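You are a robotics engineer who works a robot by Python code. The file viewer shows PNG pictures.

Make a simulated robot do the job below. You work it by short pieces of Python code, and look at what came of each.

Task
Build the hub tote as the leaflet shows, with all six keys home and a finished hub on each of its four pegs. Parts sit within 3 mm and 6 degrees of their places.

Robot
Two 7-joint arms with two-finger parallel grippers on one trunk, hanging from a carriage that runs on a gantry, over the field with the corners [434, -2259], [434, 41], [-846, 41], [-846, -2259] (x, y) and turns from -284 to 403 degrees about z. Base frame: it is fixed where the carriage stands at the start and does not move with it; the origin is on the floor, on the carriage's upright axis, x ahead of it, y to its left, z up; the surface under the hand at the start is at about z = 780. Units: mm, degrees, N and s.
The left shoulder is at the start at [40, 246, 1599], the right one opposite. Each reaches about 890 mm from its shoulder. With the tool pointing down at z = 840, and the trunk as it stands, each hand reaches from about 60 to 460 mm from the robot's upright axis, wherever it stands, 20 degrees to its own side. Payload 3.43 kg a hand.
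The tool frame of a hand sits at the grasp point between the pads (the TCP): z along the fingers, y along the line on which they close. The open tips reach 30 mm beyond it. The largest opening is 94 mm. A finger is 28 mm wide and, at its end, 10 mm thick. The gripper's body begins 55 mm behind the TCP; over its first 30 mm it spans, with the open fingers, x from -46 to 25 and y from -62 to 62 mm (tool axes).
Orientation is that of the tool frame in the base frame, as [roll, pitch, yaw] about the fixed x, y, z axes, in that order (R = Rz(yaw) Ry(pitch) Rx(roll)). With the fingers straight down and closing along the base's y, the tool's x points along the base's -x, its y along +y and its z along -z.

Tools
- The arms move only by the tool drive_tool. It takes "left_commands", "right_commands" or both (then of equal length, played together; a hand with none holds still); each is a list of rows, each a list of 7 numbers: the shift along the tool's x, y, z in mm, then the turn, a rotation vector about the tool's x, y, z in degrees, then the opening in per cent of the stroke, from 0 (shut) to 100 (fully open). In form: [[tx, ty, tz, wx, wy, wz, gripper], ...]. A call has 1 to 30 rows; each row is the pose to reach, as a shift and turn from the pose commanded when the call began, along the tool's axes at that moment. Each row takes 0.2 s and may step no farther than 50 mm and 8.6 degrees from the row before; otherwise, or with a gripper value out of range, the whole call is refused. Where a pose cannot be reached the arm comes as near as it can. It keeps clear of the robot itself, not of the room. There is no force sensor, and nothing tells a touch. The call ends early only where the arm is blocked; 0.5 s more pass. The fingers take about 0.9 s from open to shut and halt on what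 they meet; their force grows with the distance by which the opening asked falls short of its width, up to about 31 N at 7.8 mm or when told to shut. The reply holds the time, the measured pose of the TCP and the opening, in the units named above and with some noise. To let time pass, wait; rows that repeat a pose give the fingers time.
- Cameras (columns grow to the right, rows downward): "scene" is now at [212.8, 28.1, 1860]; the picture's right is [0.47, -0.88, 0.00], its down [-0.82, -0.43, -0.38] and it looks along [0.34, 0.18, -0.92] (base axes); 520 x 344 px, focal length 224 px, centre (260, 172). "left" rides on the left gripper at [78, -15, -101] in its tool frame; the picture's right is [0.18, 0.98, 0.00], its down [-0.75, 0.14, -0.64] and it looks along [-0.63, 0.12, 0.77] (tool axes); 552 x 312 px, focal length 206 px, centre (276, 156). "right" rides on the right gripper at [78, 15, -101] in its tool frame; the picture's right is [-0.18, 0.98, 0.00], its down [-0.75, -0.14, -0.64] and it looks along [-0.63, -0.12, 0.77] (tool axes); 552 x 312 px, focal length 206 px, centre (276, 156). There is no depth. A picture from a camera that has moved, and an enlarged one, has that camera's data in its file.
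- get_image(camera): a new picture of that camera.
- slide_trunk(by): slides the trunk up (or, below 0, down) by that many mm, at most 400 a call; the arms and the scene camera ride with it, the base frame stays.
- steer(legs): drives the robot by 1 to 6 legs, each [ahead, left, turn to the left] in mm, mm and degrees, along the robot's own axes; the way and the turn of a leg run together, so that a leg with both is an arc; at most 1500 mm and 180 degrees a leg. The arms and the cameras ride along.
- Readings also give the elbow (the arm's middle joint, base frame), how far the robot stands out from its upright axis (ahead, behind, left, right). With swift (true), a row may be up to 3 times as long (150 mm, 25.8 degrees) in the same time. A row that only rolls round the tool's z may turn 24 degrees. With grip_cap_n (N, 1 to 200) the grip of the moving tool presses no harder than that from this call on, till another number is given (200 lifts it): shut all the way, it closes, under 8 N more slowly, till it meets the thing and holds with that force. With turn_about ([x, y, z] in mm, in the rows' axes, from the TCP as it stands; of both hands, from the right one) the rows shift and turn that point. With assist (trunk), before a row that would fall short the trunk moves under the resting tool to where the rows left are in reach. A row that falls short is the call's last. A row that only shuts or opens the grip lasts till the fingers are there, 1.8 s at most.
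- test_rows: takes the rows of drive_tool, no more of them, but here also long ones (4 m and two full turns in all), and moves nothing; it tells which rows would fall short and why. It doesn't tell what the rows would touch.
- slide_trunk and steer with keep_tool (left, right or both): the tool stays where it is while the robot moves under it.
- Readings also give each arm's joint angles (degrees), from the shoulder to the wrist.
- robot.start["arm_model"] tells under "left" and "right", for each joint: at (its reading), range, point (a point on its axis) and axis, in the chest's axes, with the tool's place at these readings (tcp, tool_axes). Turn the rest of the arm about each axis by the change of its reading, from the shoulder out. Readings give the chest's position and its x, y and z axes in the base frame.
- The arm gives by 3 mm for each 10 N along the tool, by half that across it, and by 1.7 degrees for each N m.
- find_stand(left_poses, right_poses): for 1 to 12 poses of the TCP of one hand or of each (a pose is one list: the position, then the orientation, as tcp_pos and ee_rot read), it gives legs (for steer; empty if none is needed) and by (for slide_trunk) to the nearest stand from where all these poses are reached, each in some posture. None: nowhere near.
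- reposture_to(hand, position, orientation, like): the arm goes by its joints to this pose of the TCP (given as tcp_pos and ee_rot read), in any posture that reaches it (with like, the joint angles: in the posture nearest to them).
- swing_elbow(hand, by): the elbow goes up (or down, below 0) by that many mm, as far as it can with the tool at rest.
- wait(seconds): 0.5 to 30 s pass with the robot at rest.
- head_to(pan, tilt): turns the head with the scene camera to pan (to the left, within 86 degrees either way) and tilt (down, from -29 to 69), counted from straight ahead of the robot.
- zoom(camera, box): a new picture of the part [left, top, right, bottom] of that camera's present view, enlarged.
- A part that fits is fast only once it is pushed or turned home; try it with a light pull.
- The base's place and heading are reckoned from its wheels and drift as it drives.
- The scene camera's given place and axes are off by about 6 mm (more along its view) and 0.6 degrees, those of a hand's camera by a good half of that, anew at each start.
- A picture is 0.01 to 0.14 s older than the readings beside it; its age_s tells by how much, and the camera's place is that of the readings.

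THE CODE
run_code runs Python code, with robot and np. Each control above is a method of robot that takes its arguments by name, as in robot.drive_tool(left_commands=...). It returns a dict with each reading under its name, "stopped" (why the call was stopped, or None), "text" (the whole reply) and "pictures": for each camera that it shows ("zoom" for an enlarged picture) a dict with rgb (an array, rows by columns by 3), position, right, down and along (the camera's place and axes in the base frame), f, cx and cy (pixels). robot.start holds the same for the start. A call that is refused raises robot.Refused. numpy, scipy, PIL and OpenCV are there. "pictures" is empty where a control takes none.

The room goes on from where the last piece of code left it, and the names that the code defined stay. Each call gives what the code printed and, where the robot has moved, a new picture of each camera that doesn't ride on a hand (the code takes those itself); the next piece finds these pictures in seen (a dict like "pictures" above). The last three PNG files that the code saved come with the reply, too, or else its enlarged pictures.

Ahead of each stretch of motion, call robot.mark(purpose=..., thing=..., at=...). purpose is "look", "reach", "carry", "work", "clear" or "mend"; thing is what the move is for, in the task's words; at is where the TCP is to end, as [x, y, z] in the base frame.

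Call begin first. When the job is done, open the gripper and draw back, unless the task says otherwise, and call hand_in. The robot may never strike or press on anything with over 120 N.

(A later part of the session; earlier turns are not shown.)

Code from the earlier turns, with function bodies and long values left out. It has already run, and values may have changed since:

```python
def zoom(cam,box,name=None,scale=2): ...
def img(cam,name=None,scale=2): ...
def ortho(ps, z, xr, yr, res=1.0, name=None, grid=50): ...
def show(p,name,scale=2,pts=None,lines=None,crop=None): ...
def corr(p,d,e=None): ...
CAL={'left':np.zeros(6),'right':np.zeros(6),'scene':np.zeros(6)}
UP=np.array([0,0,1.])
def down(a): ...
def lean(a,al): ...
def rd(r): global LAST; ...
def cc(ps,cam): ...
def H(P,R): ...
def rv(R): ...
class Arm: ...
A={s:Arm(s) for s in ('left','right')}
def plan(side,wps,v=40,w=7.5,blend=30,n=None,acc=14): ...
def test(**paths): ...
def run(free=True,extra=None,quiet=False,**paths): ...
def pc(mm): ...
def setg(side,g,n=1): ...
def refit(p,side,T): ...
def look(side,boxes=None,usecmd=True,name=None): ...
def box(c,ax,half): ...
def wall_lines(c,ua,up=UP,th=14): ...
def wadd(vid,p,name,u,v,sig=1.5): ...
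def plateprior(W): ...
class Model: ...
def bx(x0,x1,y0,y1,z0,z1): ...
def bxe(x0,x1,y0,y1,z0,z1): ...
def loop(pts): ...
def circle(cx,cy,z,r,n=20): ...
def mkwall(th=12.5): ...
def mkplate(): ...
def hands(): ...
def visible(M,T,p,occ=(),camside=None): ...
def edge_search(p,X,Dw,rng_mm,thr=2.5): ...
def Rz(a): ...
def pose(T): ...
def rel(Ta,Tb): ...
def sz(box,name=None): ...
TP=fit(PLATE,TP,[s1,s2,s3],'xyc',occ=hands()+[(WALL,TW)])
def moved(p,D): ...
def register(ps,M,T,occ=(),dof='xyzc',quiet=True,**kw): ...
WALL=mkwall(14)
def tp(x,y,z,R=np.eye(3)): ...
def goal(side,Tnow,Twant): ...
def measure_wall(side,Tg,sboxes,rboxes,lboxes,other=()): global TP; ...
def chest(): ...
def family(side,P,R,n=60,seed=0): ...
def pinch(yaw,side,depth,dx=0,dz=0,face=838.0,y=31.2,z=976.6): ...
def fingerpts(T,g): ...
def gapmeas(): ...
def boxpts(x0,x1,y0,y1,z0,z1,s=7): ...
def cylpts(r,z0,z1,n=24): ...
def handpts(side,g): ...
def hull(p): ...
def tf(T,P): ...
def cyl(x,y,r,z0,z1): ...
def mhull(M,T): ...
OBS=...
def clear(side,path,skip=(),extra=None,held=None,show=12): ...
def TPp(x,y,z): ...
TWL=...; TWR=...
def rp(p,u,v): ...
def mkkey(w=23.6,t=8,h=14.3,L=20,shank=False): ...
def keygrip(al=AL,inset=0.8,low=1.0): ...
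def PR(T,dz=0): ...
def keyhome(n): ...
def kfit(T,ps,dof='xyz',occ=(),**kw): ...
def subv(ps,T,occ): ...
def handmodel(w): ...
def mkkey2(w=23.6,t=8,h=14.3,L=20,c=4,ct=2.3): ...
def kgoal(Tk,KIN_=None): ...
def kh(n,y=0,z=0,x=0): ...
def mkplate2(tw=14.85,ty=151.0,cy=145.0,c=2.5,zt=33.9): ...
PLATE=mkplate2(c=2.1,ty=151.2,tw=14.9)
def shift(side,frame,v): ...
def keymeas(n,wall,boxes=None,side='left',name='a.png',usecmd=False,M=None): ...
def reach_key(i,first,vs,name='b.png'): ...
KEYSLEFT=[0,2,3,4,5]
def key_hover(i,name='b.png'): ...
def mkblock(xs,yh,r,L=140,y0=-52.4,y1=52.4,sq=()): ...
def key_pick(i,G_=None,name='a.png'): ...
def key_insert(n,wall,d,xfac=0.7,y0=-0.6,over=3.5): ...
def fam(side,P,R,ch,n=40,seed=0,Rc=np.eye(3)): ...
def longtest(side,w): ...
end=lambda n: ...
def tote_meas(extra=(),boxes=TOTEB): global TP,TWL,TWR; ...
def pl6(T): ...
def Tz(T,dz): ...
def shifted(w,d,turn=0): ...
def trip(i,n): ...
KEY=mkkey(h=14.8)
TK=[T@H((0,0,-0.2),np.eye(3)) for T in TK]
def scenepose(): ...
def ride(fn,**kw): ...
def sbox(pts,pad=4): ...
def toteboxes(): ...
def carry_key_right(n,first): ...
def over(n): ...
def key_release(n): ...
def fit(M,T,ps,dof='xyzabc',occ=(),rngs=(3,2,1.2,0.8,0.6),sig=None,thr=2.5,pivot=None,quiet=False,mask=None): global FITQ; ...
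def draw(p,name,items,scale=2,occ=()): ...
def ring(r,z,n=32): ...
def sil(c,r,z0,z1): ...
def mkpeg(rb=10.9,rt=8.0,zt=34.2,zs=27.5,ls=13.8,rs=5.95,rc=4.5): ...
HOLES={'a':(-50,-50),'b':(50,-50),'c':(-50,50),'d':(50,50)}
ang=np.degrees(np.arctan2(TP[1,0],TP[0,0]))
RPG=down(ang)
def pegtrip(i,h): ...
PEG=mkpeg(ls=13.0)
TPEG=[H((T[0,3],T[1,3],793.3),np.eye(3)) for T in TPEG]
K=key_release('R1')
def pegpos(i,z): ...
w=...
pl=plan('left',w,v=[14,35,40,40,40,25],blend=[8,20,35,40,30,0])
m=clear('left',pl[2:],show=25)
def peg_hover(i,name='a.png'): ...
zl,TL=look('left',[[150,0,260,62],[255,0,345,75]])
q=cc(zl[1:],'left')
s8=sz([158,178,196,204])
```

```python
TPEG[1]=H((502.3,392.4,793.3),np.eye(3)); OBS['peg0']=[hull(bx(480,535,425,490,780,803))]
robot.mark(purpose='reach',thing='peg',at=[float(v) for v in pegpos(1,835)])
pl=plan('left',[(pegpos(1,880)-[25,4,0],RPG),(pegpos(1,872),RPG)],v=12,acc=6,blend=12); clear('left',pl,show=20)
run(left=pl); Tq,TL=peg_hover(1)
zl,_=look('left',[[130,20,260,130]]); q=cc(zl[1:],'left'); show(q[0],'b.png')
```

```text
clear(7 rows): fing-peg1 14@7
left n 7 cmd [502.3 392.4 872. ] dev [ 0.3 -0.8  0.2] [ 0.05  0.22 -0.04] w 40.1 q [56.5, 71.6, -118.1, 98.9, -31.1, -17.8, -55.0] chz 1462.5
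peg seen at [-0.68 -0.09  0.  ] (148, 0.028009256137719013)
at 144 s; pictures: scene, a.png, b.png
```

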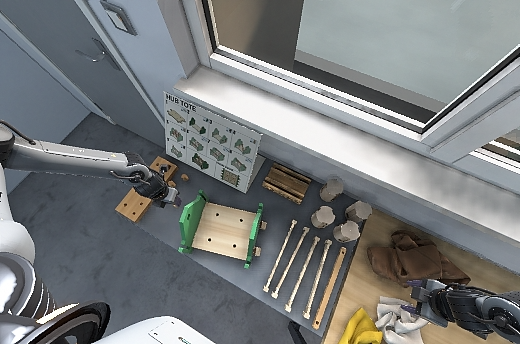

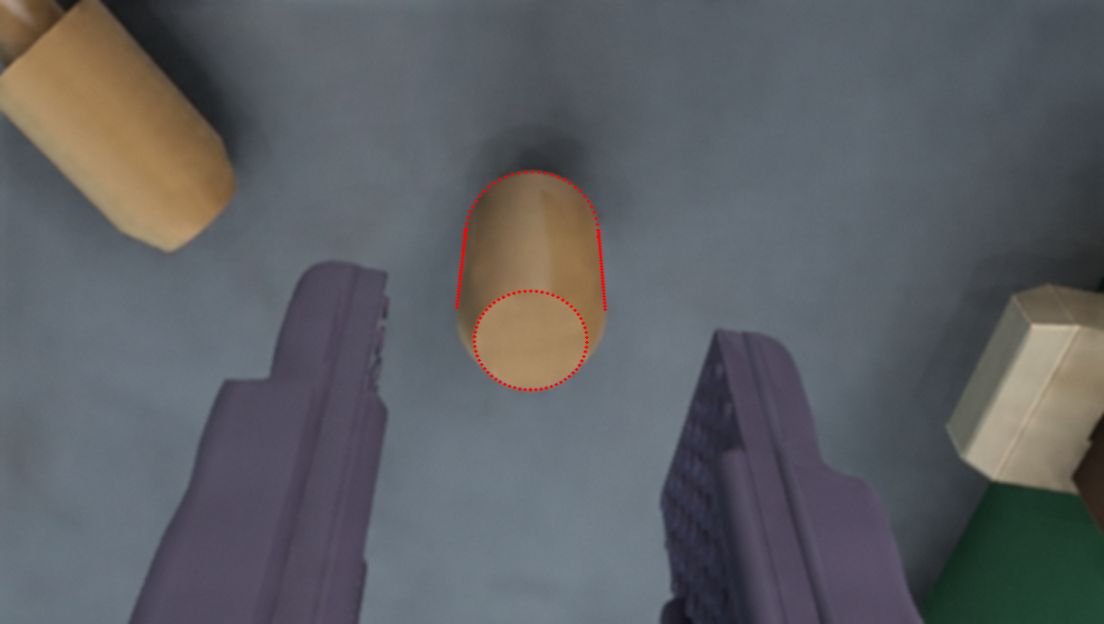

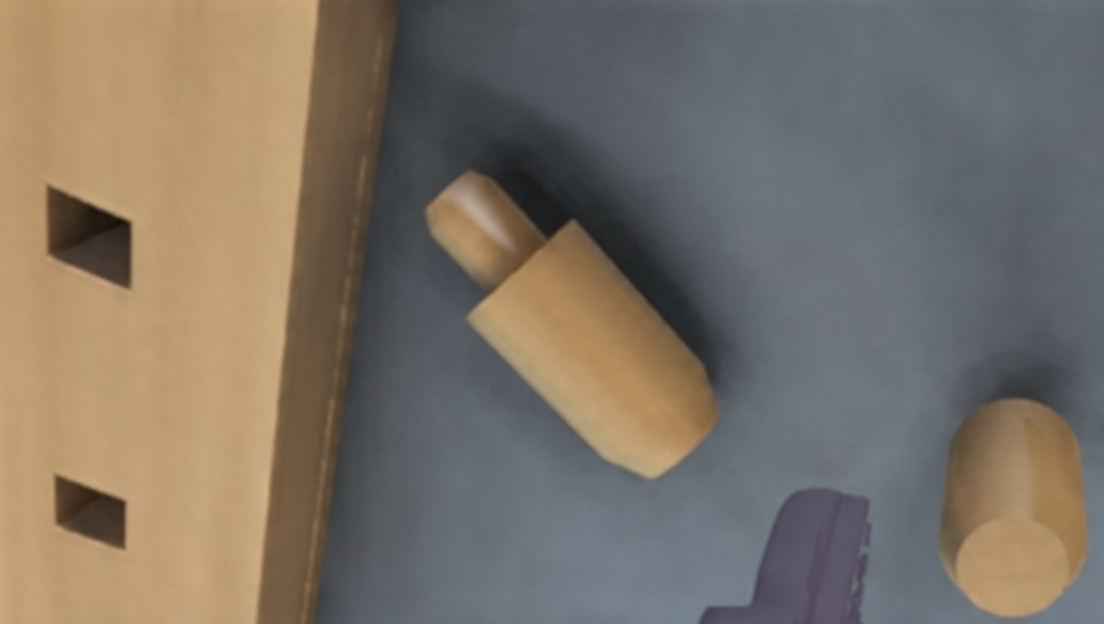

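```python
QF=q[0]; ortho([QF],790.9,(490,560),(425,500),0.09,'b.png',grid=5)
def peg_pick(i,Tq,TL,name='a.png'):
    P=A['left'].P+np.array([Tq[0,3],Tq[1,3],835])-TL[:3,3]
    run(left=plan('left',[(P,RPG,pc(32))],v=10,acc=6),free=False)
    run(left=setg('left',0),free=False); assert 20<LAST['left_grip_width']<27
    zl,TL=look('left',[[225,70,335,170]]); q=cc(zl[1:],'left'); T=fit(PEG,H([TL[0,3],TL[1,3],793.3],RPG@np.diag([1,-1,-1])),q,'xyab',occ=hands(),rngs=(2,1.2,0.7,0.5),quiet=True,sig=[3,3,0.6,0.6])
    pin=np.linalg.inv(TL)@T; print('in hand',pin[:3,3].round(2),rv(T[:3,:3]@(RPG@np.diag([1,-1,-1])).T).round(2),FITQ); draw(q[0],name,[(PEG,T)],occ=hands()); OBS.pop('peg%d'%i); return pin
PIN=peg_pick(1,Tq,TL)
```

```text
left n 6 cmd [501.7 392.7 835.2] dev [-0.1 -0.3 -0.4] [0.02 0.32 0.06] w 33.0 q [52.3, 66.5, -118.4, 92.1, -26.7, -16.0, -55.3] chz 1462.5
left n 1 cmd [501.7 392.7 835.2] dev [-0.2 -0.2 -0.5] [0.05 0.22 0.06] w 20.6 q [52.3, 66.5, -118.4, 92.1, -26.7, -16.0, -55.3] chz 1462.5
in hand [ 0.42 -0.05 42.03] [-0.18  0.15  0.  ] (99, 0.0705959695000817)
at 147 s; pictures: scene, b.png, a.png
```

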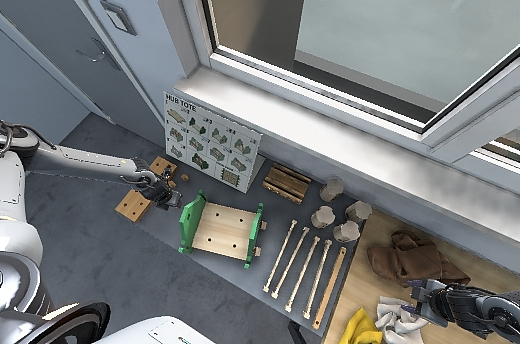

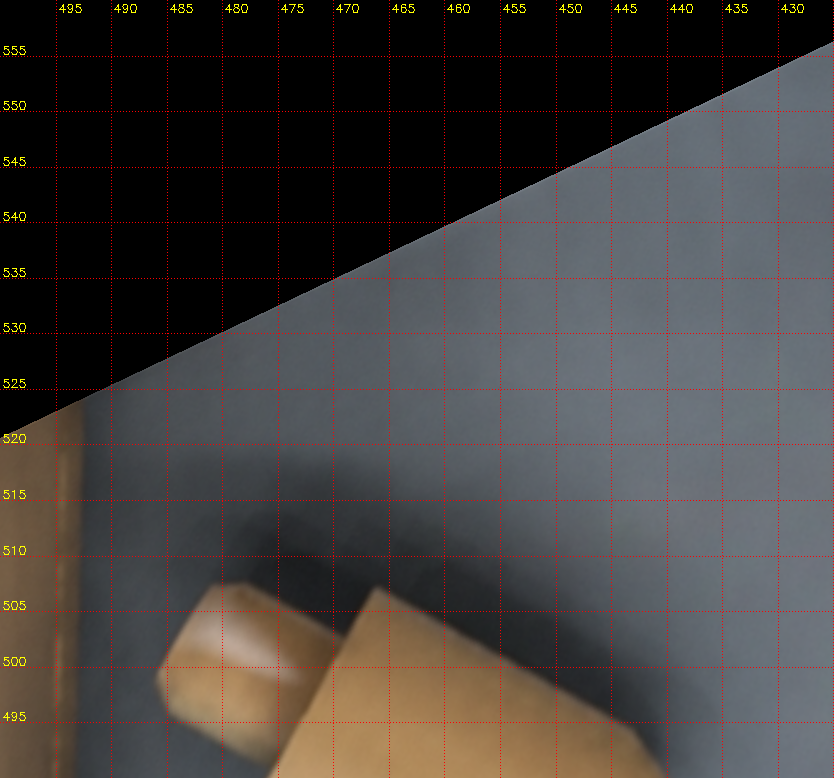

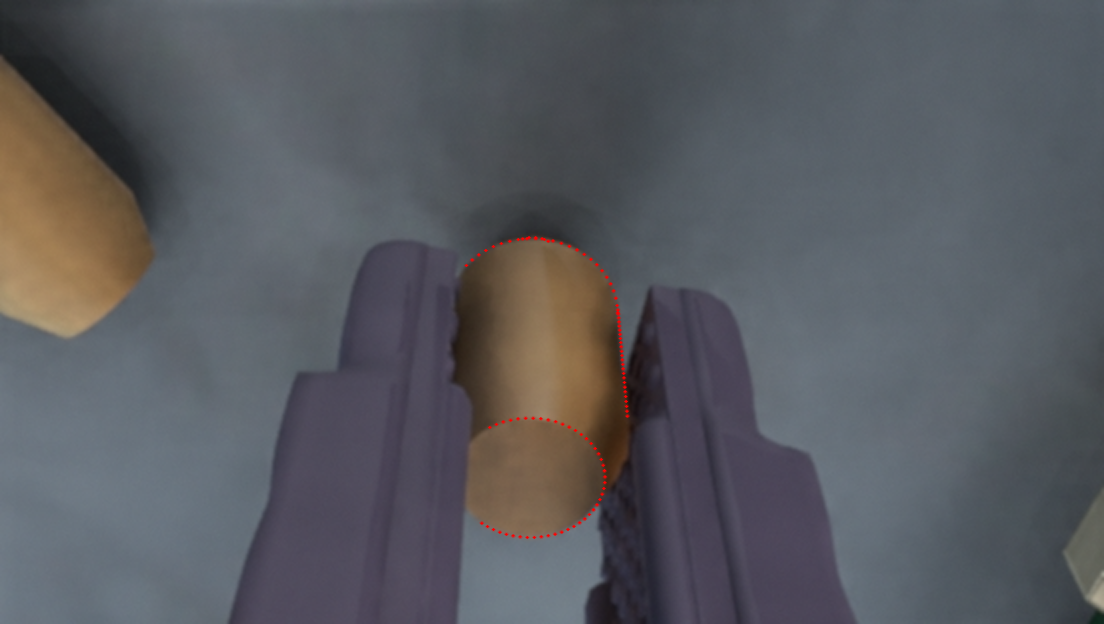

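```python
pegpts=np.r_[cylpts(11,0,34,12),cylpts(6,-13,0,8)]
def pgoal(h,z,pin,yaw=0,dx=0,dy=0):
    T=tp(HOLES[h][0]+dx,HOLES[h][1]+dy,34+z,Rz(yaw))@np.linalg.inv(pin); return (T[:3,3],T[:3,:3])
PLACED=[]
def peg_meas(h,pin,name='a.png',dof='xy'):
    zl,TL=look('left',[[225,60,335,160],[0,0,276,180],[276,0,552,180]]); q=cc(zl[1:],'left')
    oc=hands()+[(PEG(q[0],TL@pin),TL@pin),(WALL,TWL),(WALL,TWR)]+[(PEG(q[0],T),T) for T in PLACED]
    Tp=fit(PLATE,TP,q,'xyzc',occ=oc,rngs=(2.5,1.5,1,0.6,0.4),quiet=True,sig=[2,2,0.7,0.2]); fq=FITQ
    T=fit(PEG,TL@pin,[q[0]],dof,occ=hands()+[(PLATE,Tp)],rngs=(1.5,1,0.6,0.4),quiet=True,sig=[1]*len(dof))
    d=(np.linalg.inv(Tp)@T)[:3,3]-[*HOLES[h],34]; print('plate seen',rel(TP,Tp)[0],fq,'peg in hand',rel(TL@pin,T)[0],'peg vs hole',d.round(2),'tilt',rv((np.linalg.inv(Tp)@T)[:3,:3]).round(1))
    draw(q[0],name,[(PEG,T),(PLATE,Tp)],occ=hands()); return d,q,Tp
def peg_carry(h,pin):
    x,y=HOLES[h]; xm=np.sign(x)*62; P=A['left'].P
    robot.mark(purpose='carry',thing='peg',at=[float(v) for v in pgoal(h,0,pin)[0]])
    w=[(P+UP*85,None),(TPp(xm,170,245),RPG),(TPp(x*1.1,max(y,-10)+15,240),RPG),pgoal(h,70,pin),pgoal(h,16,pin)]
    pl=plan('left',w,v=[25,38,38,35,20],blend=[25,35,35,25,0],acc=10); m=clear('left',pl,held=tf(pin,pegpts),show=22,skip=[('bench','held'),('plate','held')])
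    return pl,m
pl,m=peg_carry('a',PIN)
if m>6 and test(left=pl):
    run(left=pl); d,q,Tp=peg_meas('a',PIN); draw(q[1],'b.png',[(PLATE,Tp)],occ=hands()); draw(q[2],'c.png',[(PLATE,Tp)],occ=hands())
```

```text
clear(21 rows): body-wallR 9@21, fing-peg0 9@1, fing-wallL 17@10, held-wallL 17@11, held-peg0 21@1
test: every row is in reach
left n 21 cmd [472.1  96.  871.8] dev [-1.2  0.1 -0.3] [-0.32  0.12  0.  ] w 20.6 q [53.0, 33.6, -115.6, 107.5, -51.4, -42.1, -9.1] chz 1462.0
plate seen [ 0.7   0.75 -0.13] (277, 0.07030236523334177) peg in hand [-0.08  0.01  0.  ] peg vs hole [-1.44 -0.75 16.28] tilt [-0.2  0.1  0.1]
at 151 s; pictures: scene, a.png, b.png, c.png
```

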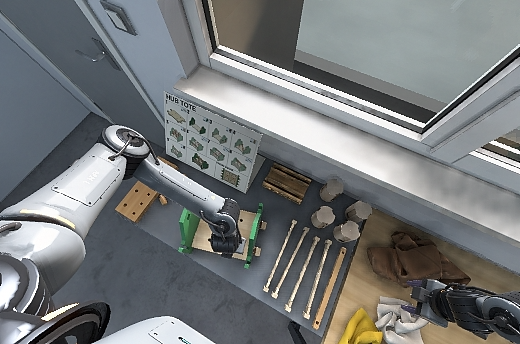

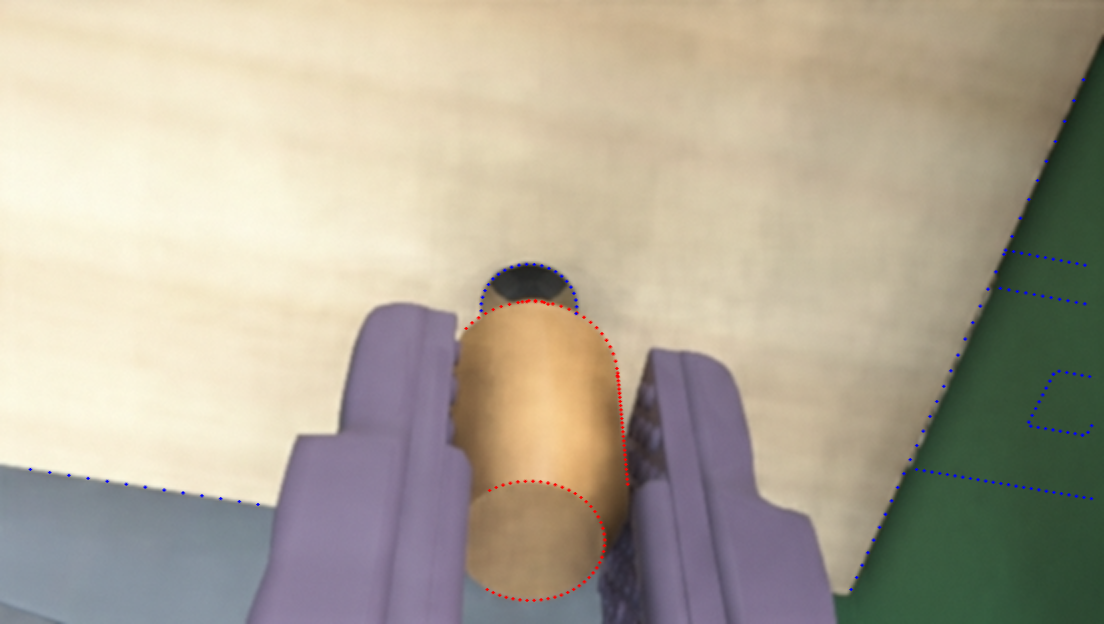

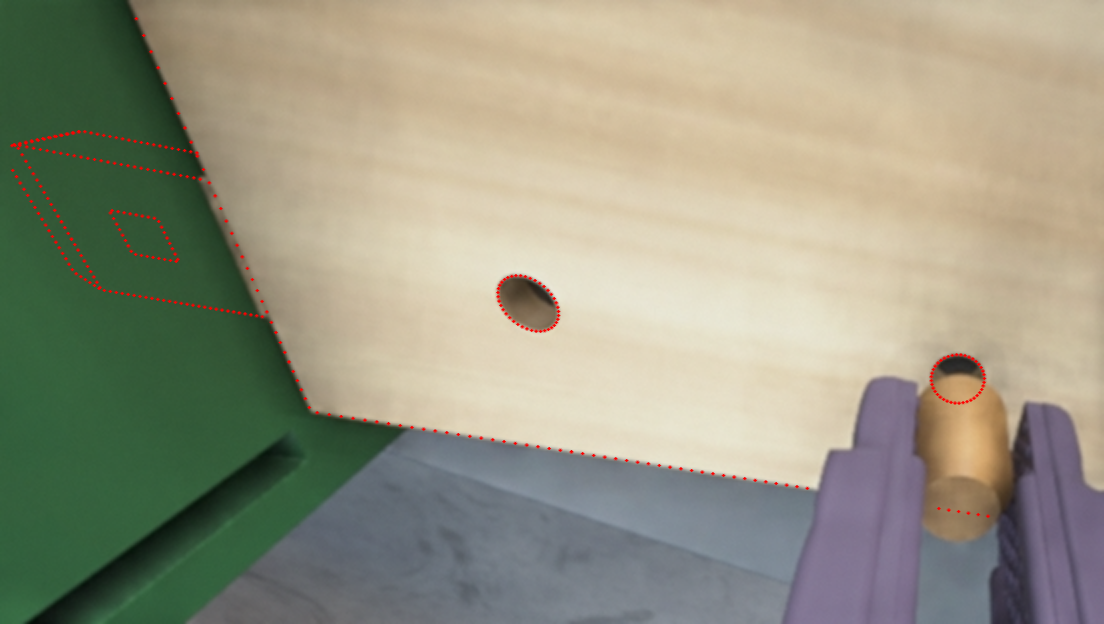

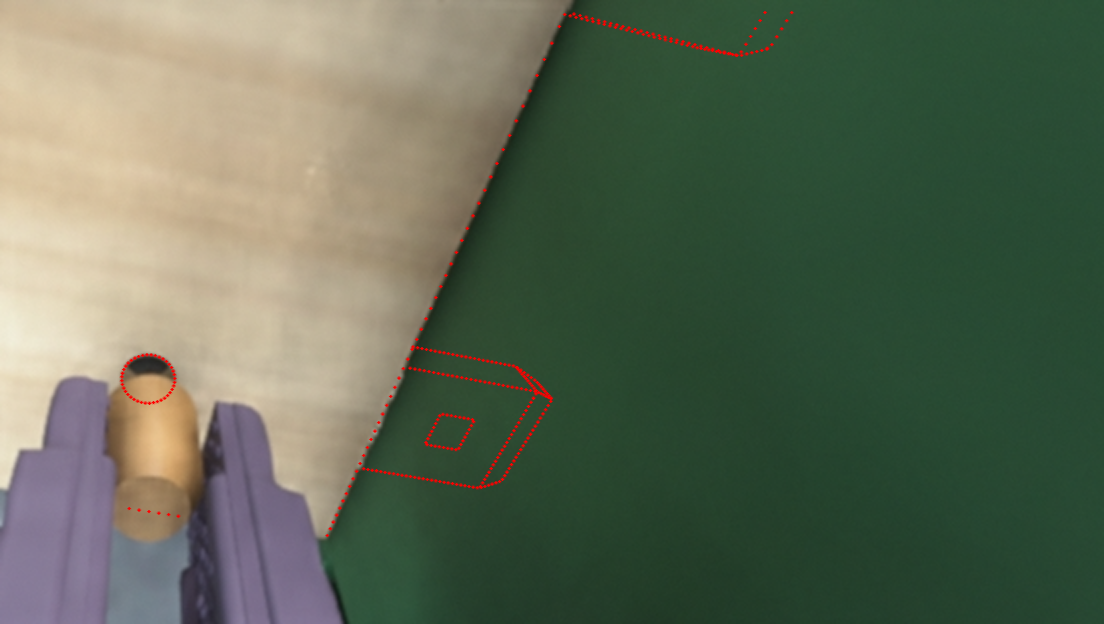

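```python
import inspect
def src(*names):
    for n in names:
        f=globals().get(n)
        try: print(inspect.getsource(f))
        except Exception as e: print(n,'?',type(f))
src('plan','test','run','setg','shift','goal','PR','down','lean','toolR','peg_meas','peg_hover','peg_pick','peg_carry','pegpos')
```

```text
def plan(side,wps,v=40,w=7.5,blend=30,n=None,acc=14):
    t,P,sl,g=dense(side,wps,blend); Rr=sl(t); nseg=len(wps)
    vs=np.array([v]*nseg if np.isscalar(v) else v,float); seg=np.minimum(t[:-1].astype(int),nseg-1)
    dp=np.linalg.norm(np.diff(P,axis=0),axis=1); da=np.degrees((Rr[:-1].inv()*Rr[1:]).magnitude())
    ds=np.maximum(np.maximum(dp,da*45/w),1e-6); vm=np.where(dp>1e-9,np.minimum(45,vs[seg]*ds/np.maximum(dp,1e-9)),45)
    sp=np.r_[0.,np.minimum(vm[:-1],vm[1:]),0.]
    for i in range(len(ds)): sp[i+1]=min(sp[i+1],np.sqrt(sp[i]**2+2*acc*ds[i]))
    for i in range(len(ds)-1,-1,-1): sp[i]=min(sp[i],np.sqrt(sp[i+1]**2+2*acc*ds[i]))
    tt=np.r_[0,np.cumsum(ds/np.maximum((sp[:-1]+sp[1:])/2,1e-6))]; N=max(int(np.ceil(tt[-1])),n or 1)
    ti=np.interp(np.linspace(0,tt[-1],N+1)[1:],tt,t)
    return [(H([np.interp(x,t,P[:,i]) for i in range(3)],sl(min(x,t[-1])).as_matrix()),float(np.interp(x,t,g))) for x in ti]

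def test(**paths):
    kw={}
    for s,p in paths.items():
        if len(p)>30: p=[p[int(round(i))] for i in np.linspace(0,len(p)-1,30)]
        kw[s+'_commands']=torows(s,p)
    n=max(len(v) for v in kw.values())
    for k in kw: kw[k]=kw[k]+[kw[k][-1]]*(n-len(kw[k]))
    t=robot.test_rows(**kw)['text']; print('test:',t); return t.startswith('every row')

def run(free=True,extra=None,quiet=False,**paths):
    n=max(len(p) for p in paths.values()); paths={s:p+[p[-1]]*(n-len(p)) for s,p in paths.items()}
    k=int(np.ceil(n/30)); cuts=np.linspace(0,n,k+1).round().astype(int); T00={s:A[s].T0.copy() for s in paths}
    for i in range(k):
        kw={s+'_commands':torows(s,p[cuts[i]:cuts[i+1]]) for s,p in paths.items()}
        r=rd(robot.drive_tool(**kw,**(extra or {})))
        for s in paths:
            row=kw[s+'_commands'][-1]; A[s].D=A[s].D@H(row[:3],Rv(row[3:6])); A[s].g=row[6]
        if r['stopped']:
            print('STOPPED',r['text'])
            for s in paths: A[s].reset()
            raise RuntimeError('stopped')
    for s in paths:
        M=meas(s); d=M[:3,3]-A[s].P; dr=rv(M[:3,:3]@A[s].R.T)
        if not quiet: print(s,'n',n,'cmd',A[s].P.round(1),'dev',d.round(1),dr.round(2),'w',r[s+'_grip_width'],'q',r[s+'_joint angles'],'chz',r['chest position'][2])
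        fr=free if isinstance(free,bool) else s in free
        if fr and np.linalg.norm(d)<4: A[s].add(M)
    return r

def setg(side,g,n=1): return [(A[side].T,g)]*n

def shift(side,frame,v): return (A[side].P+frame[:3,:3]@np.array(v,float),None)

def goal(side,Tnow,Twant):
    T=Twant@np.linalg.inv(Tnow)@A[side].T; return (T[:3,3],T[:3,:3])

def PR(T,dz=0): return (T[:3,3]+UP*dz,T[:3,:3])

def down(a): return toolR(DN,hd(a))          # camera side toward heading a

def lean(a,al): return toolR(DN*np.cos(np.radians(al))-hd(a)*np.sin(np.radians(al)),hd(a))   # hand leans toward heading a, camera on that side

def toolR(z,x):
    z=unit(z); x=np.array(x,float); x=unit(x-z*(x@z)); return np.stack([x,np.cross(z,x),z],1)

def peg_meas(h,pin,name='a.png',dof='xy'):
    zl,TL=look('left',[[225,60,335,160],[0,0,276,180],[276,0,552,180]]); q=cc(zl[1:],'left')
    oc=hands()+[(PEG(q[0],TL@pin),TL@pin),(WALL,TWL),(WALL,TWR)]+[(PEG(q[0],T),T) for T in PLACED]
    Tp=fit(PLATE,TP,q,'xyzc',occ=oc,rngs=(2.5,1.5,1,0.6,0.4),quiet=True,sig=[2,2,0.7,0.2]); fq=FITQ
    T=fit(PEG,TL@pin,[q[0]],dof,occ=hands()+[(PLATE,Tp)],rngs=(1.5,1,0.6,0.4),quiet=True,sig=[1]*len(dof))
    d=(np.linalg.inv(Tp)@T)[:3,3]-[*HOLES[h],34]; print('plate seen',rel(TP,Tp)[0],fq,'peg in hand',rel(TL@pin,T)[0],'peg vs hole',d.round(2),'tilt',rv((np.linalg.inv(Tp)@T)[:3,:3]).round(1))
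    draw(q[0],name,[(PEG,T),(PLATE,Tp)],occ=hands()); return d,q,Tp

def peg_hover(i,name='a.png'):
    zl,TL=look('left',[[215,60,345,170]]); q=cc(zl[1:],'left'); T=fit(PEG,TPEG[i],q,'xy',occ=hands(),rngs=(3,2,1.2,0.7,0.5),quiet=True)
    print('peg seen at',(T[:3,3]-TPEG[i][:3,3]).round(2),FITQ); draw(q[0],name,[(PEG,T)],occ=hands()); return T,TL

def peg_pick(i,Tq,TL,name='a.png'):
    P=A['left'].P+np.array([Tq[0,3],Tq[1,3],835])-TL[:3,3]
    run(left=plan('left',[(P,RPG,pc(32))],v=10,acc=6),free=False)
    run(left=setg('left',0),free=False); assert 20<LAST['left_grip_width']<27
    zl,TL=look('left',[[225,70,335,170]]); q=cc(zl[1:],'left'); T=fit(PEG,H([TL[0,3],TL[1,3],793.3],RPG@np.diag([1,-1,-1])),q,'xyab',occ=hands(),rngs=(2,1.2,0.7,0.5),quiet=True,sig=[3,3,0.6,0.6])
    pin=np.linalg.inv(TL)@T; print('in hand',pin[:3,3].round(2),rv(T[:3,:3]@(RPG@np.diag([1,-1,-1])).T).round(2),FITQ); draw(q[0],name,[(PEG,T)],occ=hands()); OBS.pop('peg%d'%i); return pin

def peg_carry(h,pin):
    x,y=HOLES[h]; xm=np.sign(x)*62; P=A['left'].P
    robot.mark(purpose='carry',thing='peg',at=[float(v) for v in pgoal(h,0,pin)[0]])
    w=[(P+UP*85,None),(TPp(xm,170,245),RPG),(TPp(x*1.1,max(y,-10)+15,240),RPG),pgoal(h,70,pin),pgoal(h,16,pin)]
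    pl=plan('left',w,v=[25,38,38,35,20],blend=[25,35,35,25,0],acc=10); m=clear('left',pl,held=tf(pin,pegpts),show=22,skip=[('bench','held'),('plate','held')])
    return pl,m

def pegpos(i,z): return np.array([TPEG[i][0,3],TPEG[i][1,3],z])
at 151 s; pictures: none, as the robot has not moved
```

```python
robot.mark(purpose='carry',thing='peg',at=[float(v) for v in pgoal('a',0,PIN)[0]])
run(left=plan('left',[shift('left',TP,(1.2,0.6,-2)),(A['left'].P+TP[:3,:3]@np.array([1.2,0.6,-9]),None)],v=6,acc=5,blend=1),free=False)
d,q,Tp=peg_meas('a',PIN)
```

```text
left n 3 cmd [473.   96.9 862.9] dev [-0.9 -0.5  0.1] [-0.22  0.23  0.01] w 20.6 q [52.3, 33.2, -115.9, 105.7, -49.7, -41.7, -10.9] chz 1462.0
plate seen [0.67 0.17 0.45] (217, 0.06453925902395494) peg in hand [-0.16  0.02  0.  ] peg vs hole [-0.17 -0.31  6.57] tilt [-0.1  0.2  0.1]
at 152 s; pictures: scene, a.png
```

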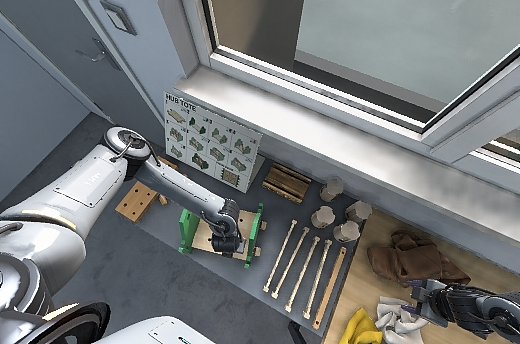

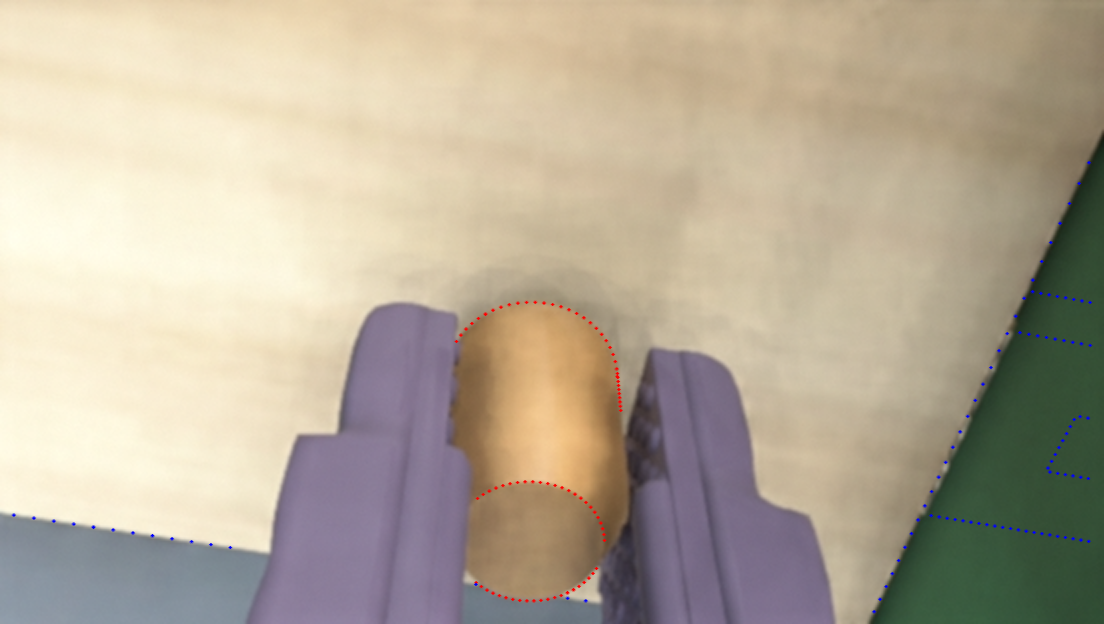

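```python
robot.mark(purpose='work',thing='peg',at=[float(v) for v in pgoal('a',0,PIN)[0]])
run(left=plan('left',[shift('left',TP,(0,0,-9.8))],v=5,acc=5),free=False)
print(LAST['left_tcp_pos'])
d,q,Tp=peg_meas('a',PIN,dof='xyz')
```

```text
left n 3 cmd [473.   96.9 853.1] dev [ 0.2 -1.2  3.4] [-0.22  0.23  0.01] w 20.6 q [51.8, 32.8, -116.1, 104.4, -48.7, -41.4, -11.9] chz 1462.3
[473.2, 95.7, 856.5]
plate seen [ 1.08 -0.87 -0.7 ] (171, 0.057103473482483603) peg in hand [-0.5  -0.06 -0.56] peg vs hole [-0.58  0.43 -0.25] tilt [-0.1  0.2  0.1]
at 153 s; pictures: scene, a.png
```

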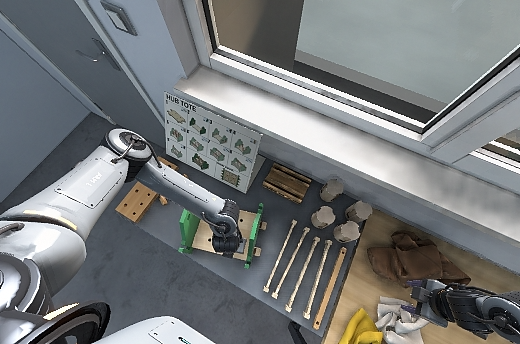

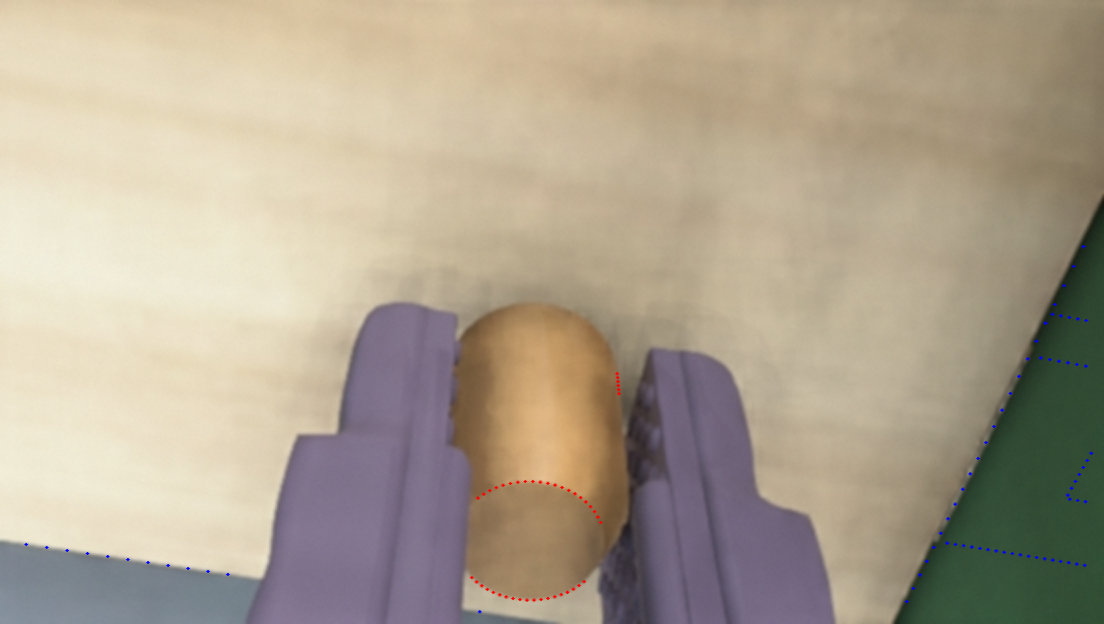

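```python
def peg_placed(h):
    T=tp(*HOLES[h],34); PLACED.append(T); OBS['pin'+h]=cyl(T[0,3],T[1,3],11,814,848)
def peg_leave_path(h,i):
    x,y=HOLES[h]; xm=np.sign(x)*62; P=A['left'].P
    w=[(P+UP*45,None,pc(33)),(TPp(x*1.1,max(y,-10)+15,240),RPG,pc(40)),(TPp(xm,170,245),RPG),(pegpos(i,935),RPG),(pegpos(i,872),RPG)]
    return plan('left',w,v=[25,38,38,35,18],blend=[25,35,35,30,0],acc=10)
peg_placed('a')
g0=A['left'].g; A['left'].g=pc(33)
pl=peg_leave_path('a',3); clear('left',pl,show=25); test(left=pl); A['left'].g=g0
print([ (k,np.round(T[:3,3],1)) for k,T in enumerate(TPEG)] if isinstance(TPEG,list) else TPEG)
```

```text
clear(23 rows): fing-pina 4@1, body-wallR 9@1, fing-plate 12@1, fing-peg3 14@23, fing-wallL 17@12, fing-peg2 19@22, wrist-wallR 23@1
test: every row is in reach
[(0, array([450.4, 383.8, 793.3])), (1, array([502.3, 392.4, 793.3])), (2, array([564.6, 461.7, 793.3])), (3, array([615.7, 429.9, 793.3]))]
at 153 s; pictures: scene
```

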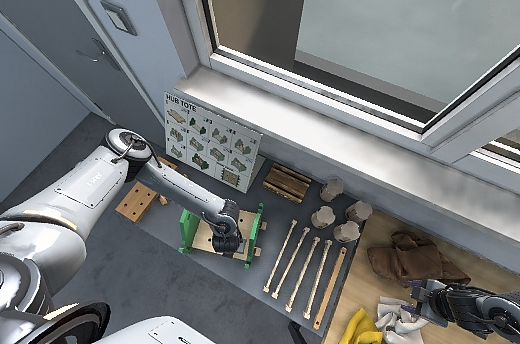

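```python
robot.mark(purpose='clear',thing='peg',at=[float(v) for v in A['left'].P+UP*45])
run(left=[(A['left'].T@H((0,0,-2.5),np.eye(3)),0)]+[(A['left'].T@H((0,0,-2.5),np.eye(3)),pc(33))],free=False)
robot.mark(purpose='reach',thing='peg',at=[float(v) for v in pegpos(3,835)])
pl=peg_leave_path('a',3); run(left=pl)
Tq,TL=peg_hover(3)
img('left','b.png');
```

```text
left n 2 cmd [473.   96.9 855.6] dev [-1.1 -0.3 -0.2] [-0.22  0.23  0.01] w 32.4 q [51.7, 33.0, -116.1, 104.4, -48.4, -41.5, -12.1] chz 1463.0
left n 23 cmd [615.7 429.9 872. ] dev [ 0.5  1.  -1. ] [-0.03  0.1  -0.04] w 40.7 q [60.8, 61.8, -113.3, 78.6, -39.4, -4.5, -57.5] chz 1461.0
peg seen at [0.59 0.29 0.  ] (139, 0.08414573233099033)
at 159 s; pictures: scene, a.png, b.png
```

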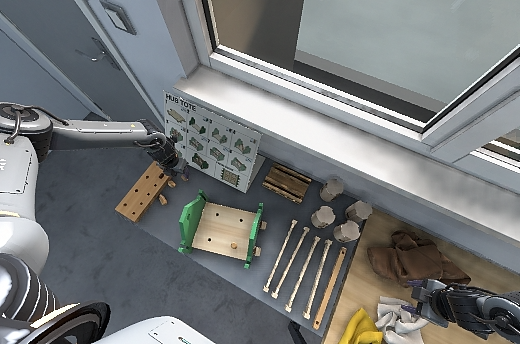

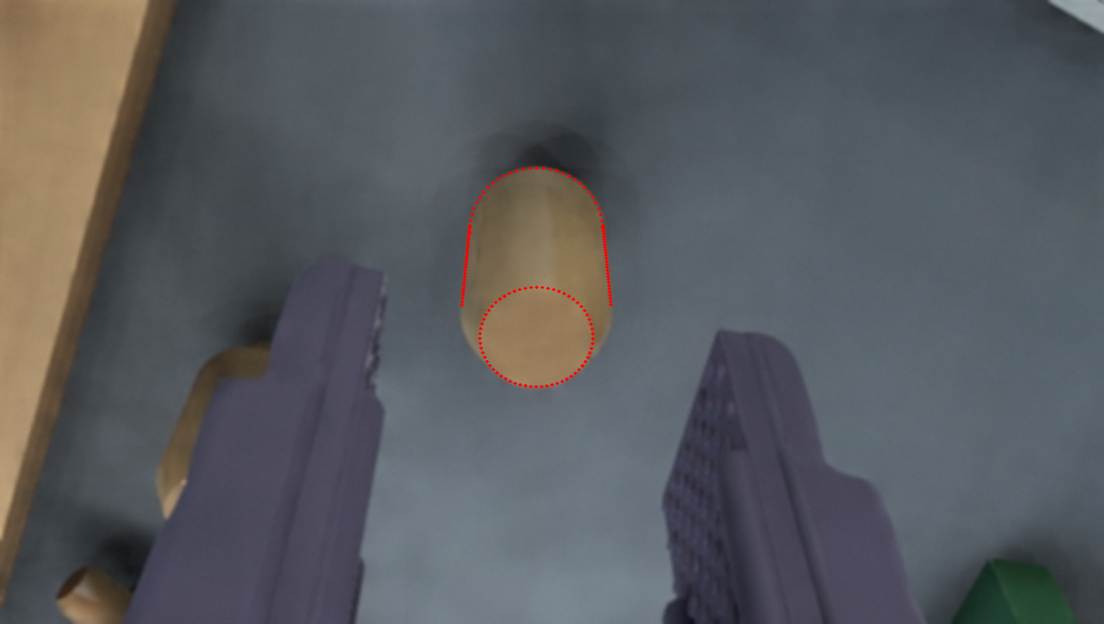

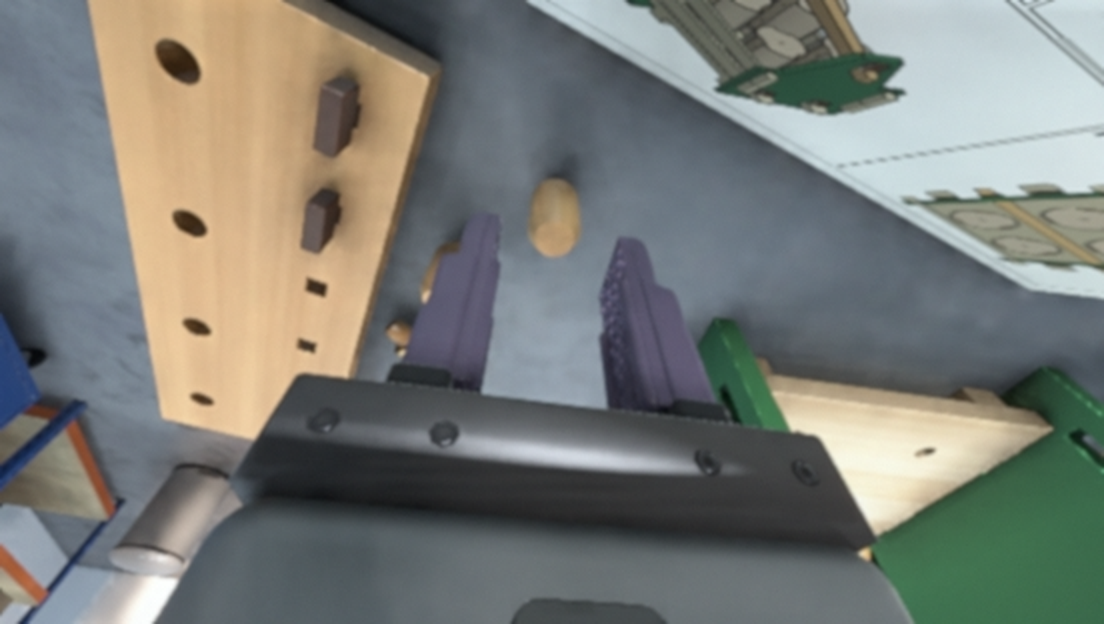

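```python
PIN=peg_pick(3,Tq,TL)
pl,m=peg_carry('b',PIN); ok=test(left=pl)
```

```text
left n 6 cmd [616.2 429.8 835.5] dev [ 0.5 -0.4  0.6] [-0.05  0.19 -0.04] w 32.7 q [56.5, 57.0, -113.4, 71.4, -35.7, -2.4, -58.1] chz 1461.0
left n 1 cmd [616.2 429.8 835.5] dev [ 0.4 -0.3  0.6] [-0.03  0.1  -0.04] w 20.6 q [56.5, 57.0, -113.4, 71.4, -35.7, -2.4, -58.1] chz 1461.0
in hand [ 0.06 -0.11 42.79] [ 0.08 -0.04 -0.  ] (85, 0.037715986903105535)
clear(21 rows): body-wallR 9@21, held-wallL 18@11
test: every row is in reach
at 161 s; pictures: scene, a.png
```

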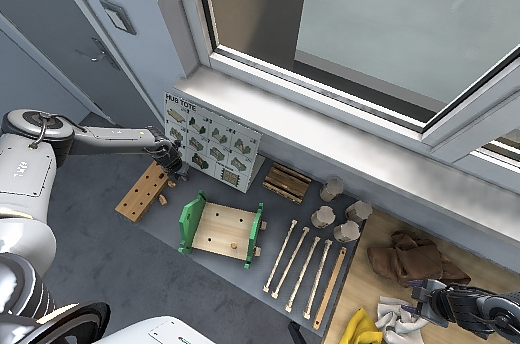

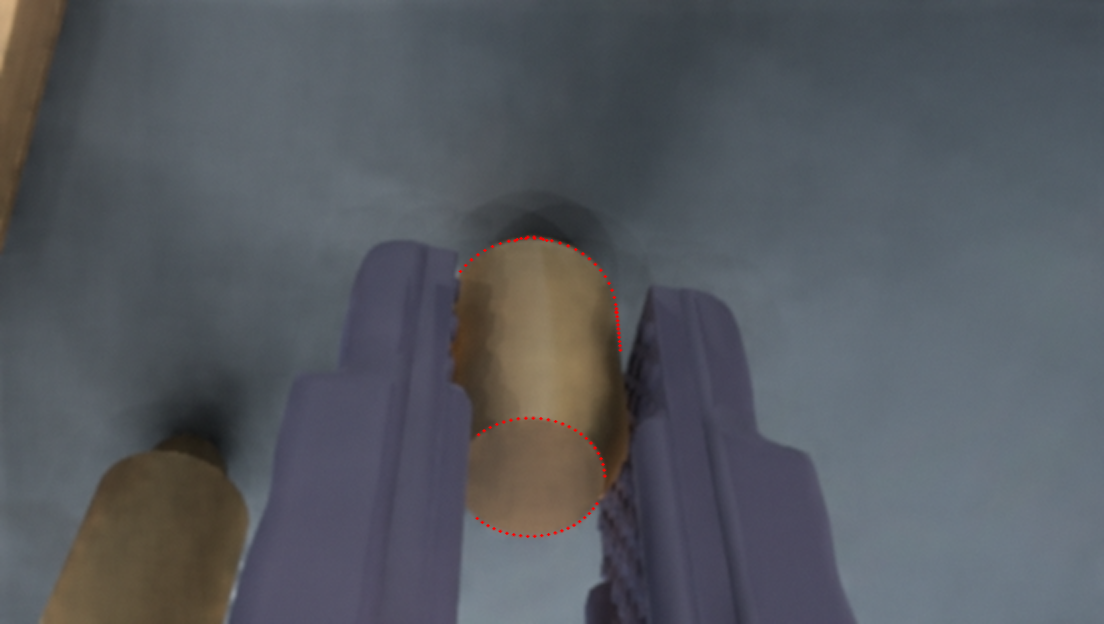

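```python
run(left=pl)
d,q,Tp=peg_meas('b',PIN)
```

```text
left n 21 cmd [569.2 121.8 872.6] dev [-0.2 -0.8  0.1] [ 0.05 -0.09  0.07] w 20.6 q [57.8, 35.2, -111.0, 97.4, -52.2, -30.4, -18.6] chz 1461.7
plate seen [ 0.59 -0.13  0.06] (436, 0.11840832137868258) peg in hand [-0.01 -0.    0.  ] peg vs hole [-0.89  0.22 16.05] tilt [ 0.1 -0.1  0.1]
at 166 s; pictures: scene, a.png
```

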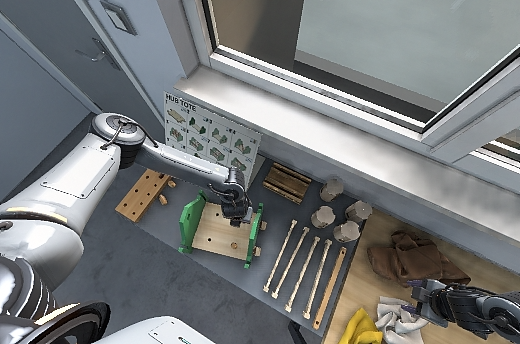

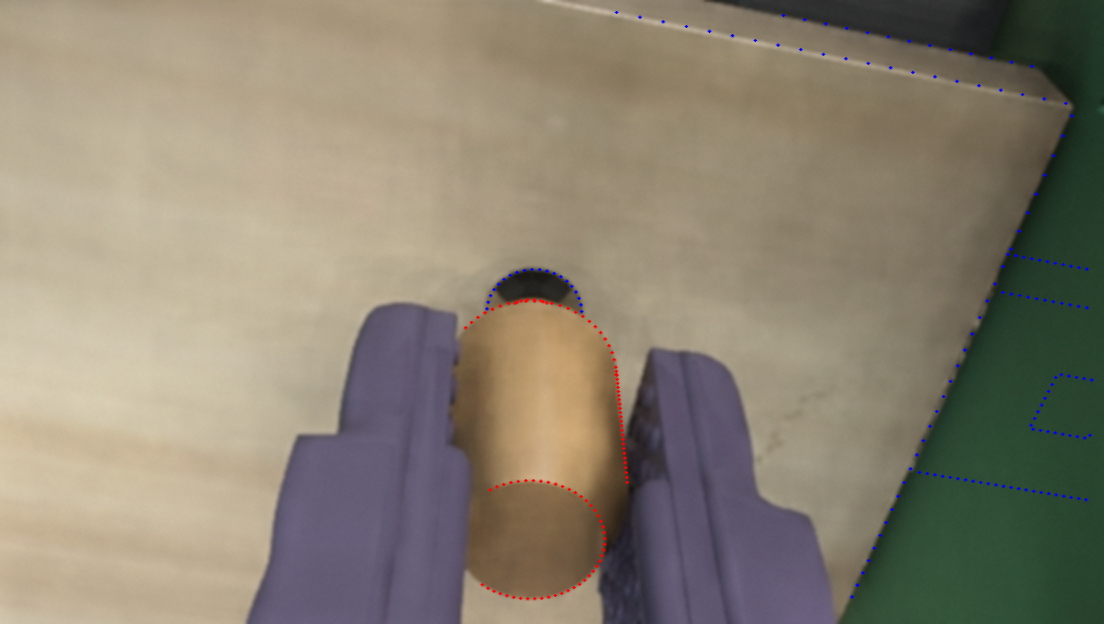

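```python
def peg_insert(h,d,pin):
    z0=LAST['left_tcp_pos'][2]; P=A['left'].P; R_=TP[:3,:3]; c=np.array([-d[0]*0.85,-d[1]*0.85,0])
    run(left=plan('left',[(P+R_@(c+[0,0,-2]),None),(P+R_@(c+[0,0,-d[2]+7]),None)],v=6,acc=5,blend=1),free=False)
    dz=LAST['left_tcp_pos'][2]-z0; print('went',round(dz,1),'of',round(-d[2]+7,1)); assert dz<-d[2]+7+1.3
    robot.mark(purpose='work',thing='peg',at=[float(v) for v in pgoal(h,0,pin)[0]])
    run(left=plan('left',[shift('left',TP,(0,0,-10))],v=5,acc=5),free=False)
    print('went',round(LAST['left_tcp_pos'][2]-z0,1),'of',round(-d[2],1))
    return peg_meas(h,pin,dof='xyz')
d,q,Tp=peg_insert('b',d,PIN)
```

```text
left n 3 cmd [570.  121.8 863.5] dev [-0.1 -0.2 -0.2] [0.02 0.02 0.07] w 20.6 q [57.5, 34.2, -112.2, 95.3, -50.4, -29.7, -19.6] chz 1463.1
went -9.4 of -9.1
left n 3 cmd [570.  121.8 853.5] dev [0.5 1.3 2.4] [0.02 0.02 0.07] w 20.6 q [56.8, 33.6, -112.3, 93.8, -49.4, -29.4, -20.5] chz 1463.4
went -16.8 of -16.1
plate seen [ 0.52  0.56 -1.21] (400, 0.12019235492726989) peg in hand [-0.21 -0.1  -0.22] peg vs hole [ 0.39 -0.46 -0.11] tilt [ 0.  -0.   0.1]
at 168 s; pictures: scene, a.png
```

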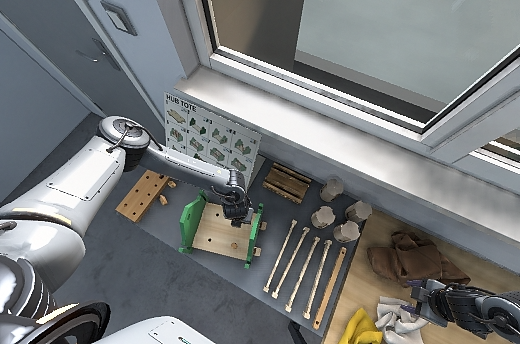

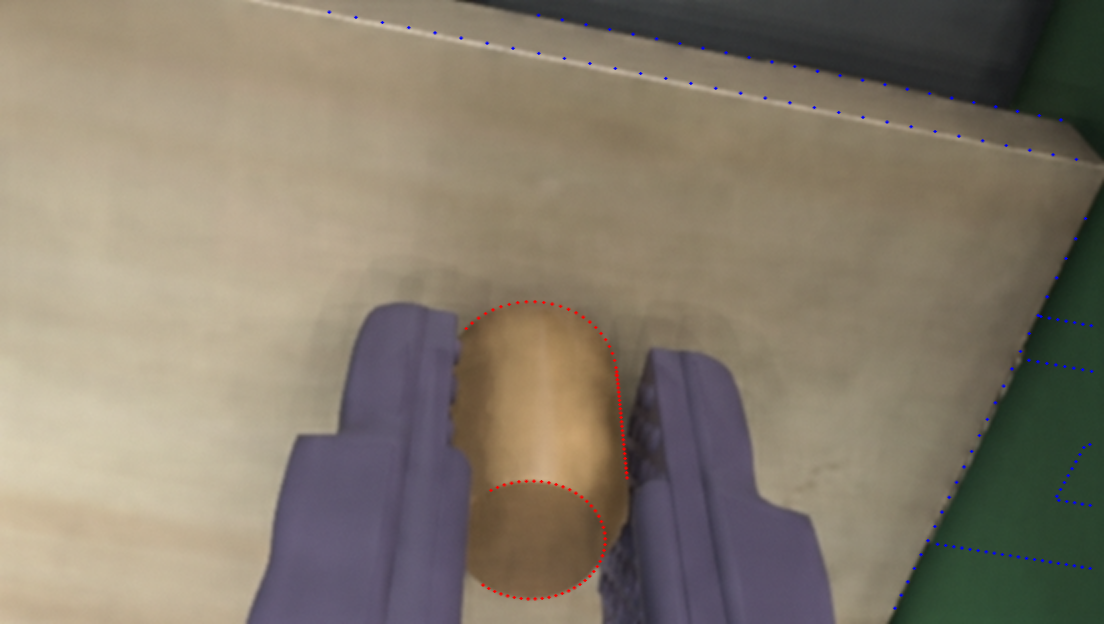

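```python
def peg_release():
    robot.mark(purpose='clear',thing='peg',at=[float(v) for v in A['left'].P+UP*45])
    T=A['left'].T@H((0,0,-2.2),np.eye(3)); run(left=[(T,0),(T,pc(33))],free=False)
peg_placed('b')
g0=A['left'].g; A['left'].g=pc(33)
pl=peg_leave_path('b',2); m=clear('left',pl,show=25); ok=test(left=pl); A['left'].g=g0
assert ok and m>3
peg_release()
robot.mark(purpose='reach',thing='peg',at=[float(v) for v in pegpos(2,835)])
run(left=peg_leave_path('b',2))
Tq,TL=peg_hover(2)
pp=plan('left',[(pegpos(2,835),RPG,pc(32))],v=10,acc=6); clear('left',pp,show=25)
img('left','b.png');
```

```text
clear(20 rows): fing-pinb 5@1, body-wallR 9@1, fing-plate 12@1, fing-peg2 14@20, wrist-wallR 19@1, fing-keysleft 21@20, fing-wallL 22@8
test: every row is in reach
left n 2 cmd [570.  121.8 855.7] dev [ 1.1 -0.8 -0.2] [ 0.12  0.04 -0.13] w 32.5 q [56.8, 33.5, -112.4, 93.6, -49.3, -29.4, -20.6] chz 1463.1
left n 20 cmd [564.6 461.7 872. ] dev [ 0.2 -0.  -0.1] [ 0.29  0.08 -0.24] w 39.5 q [60.5, 68.9, -117.2, 83.7, -34.6, -5.3, -60.4] chz 1461.0
peg seen at [0.66 0.96 0.  ] (143, 0.033269996730432634)
clear(6 rows): fing-block 3@5, fing-peg2 4@6, fing-peg0 9@5, fing-keysleft 19@4
at 173 s; pictures: scene, a.png, b.png
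```

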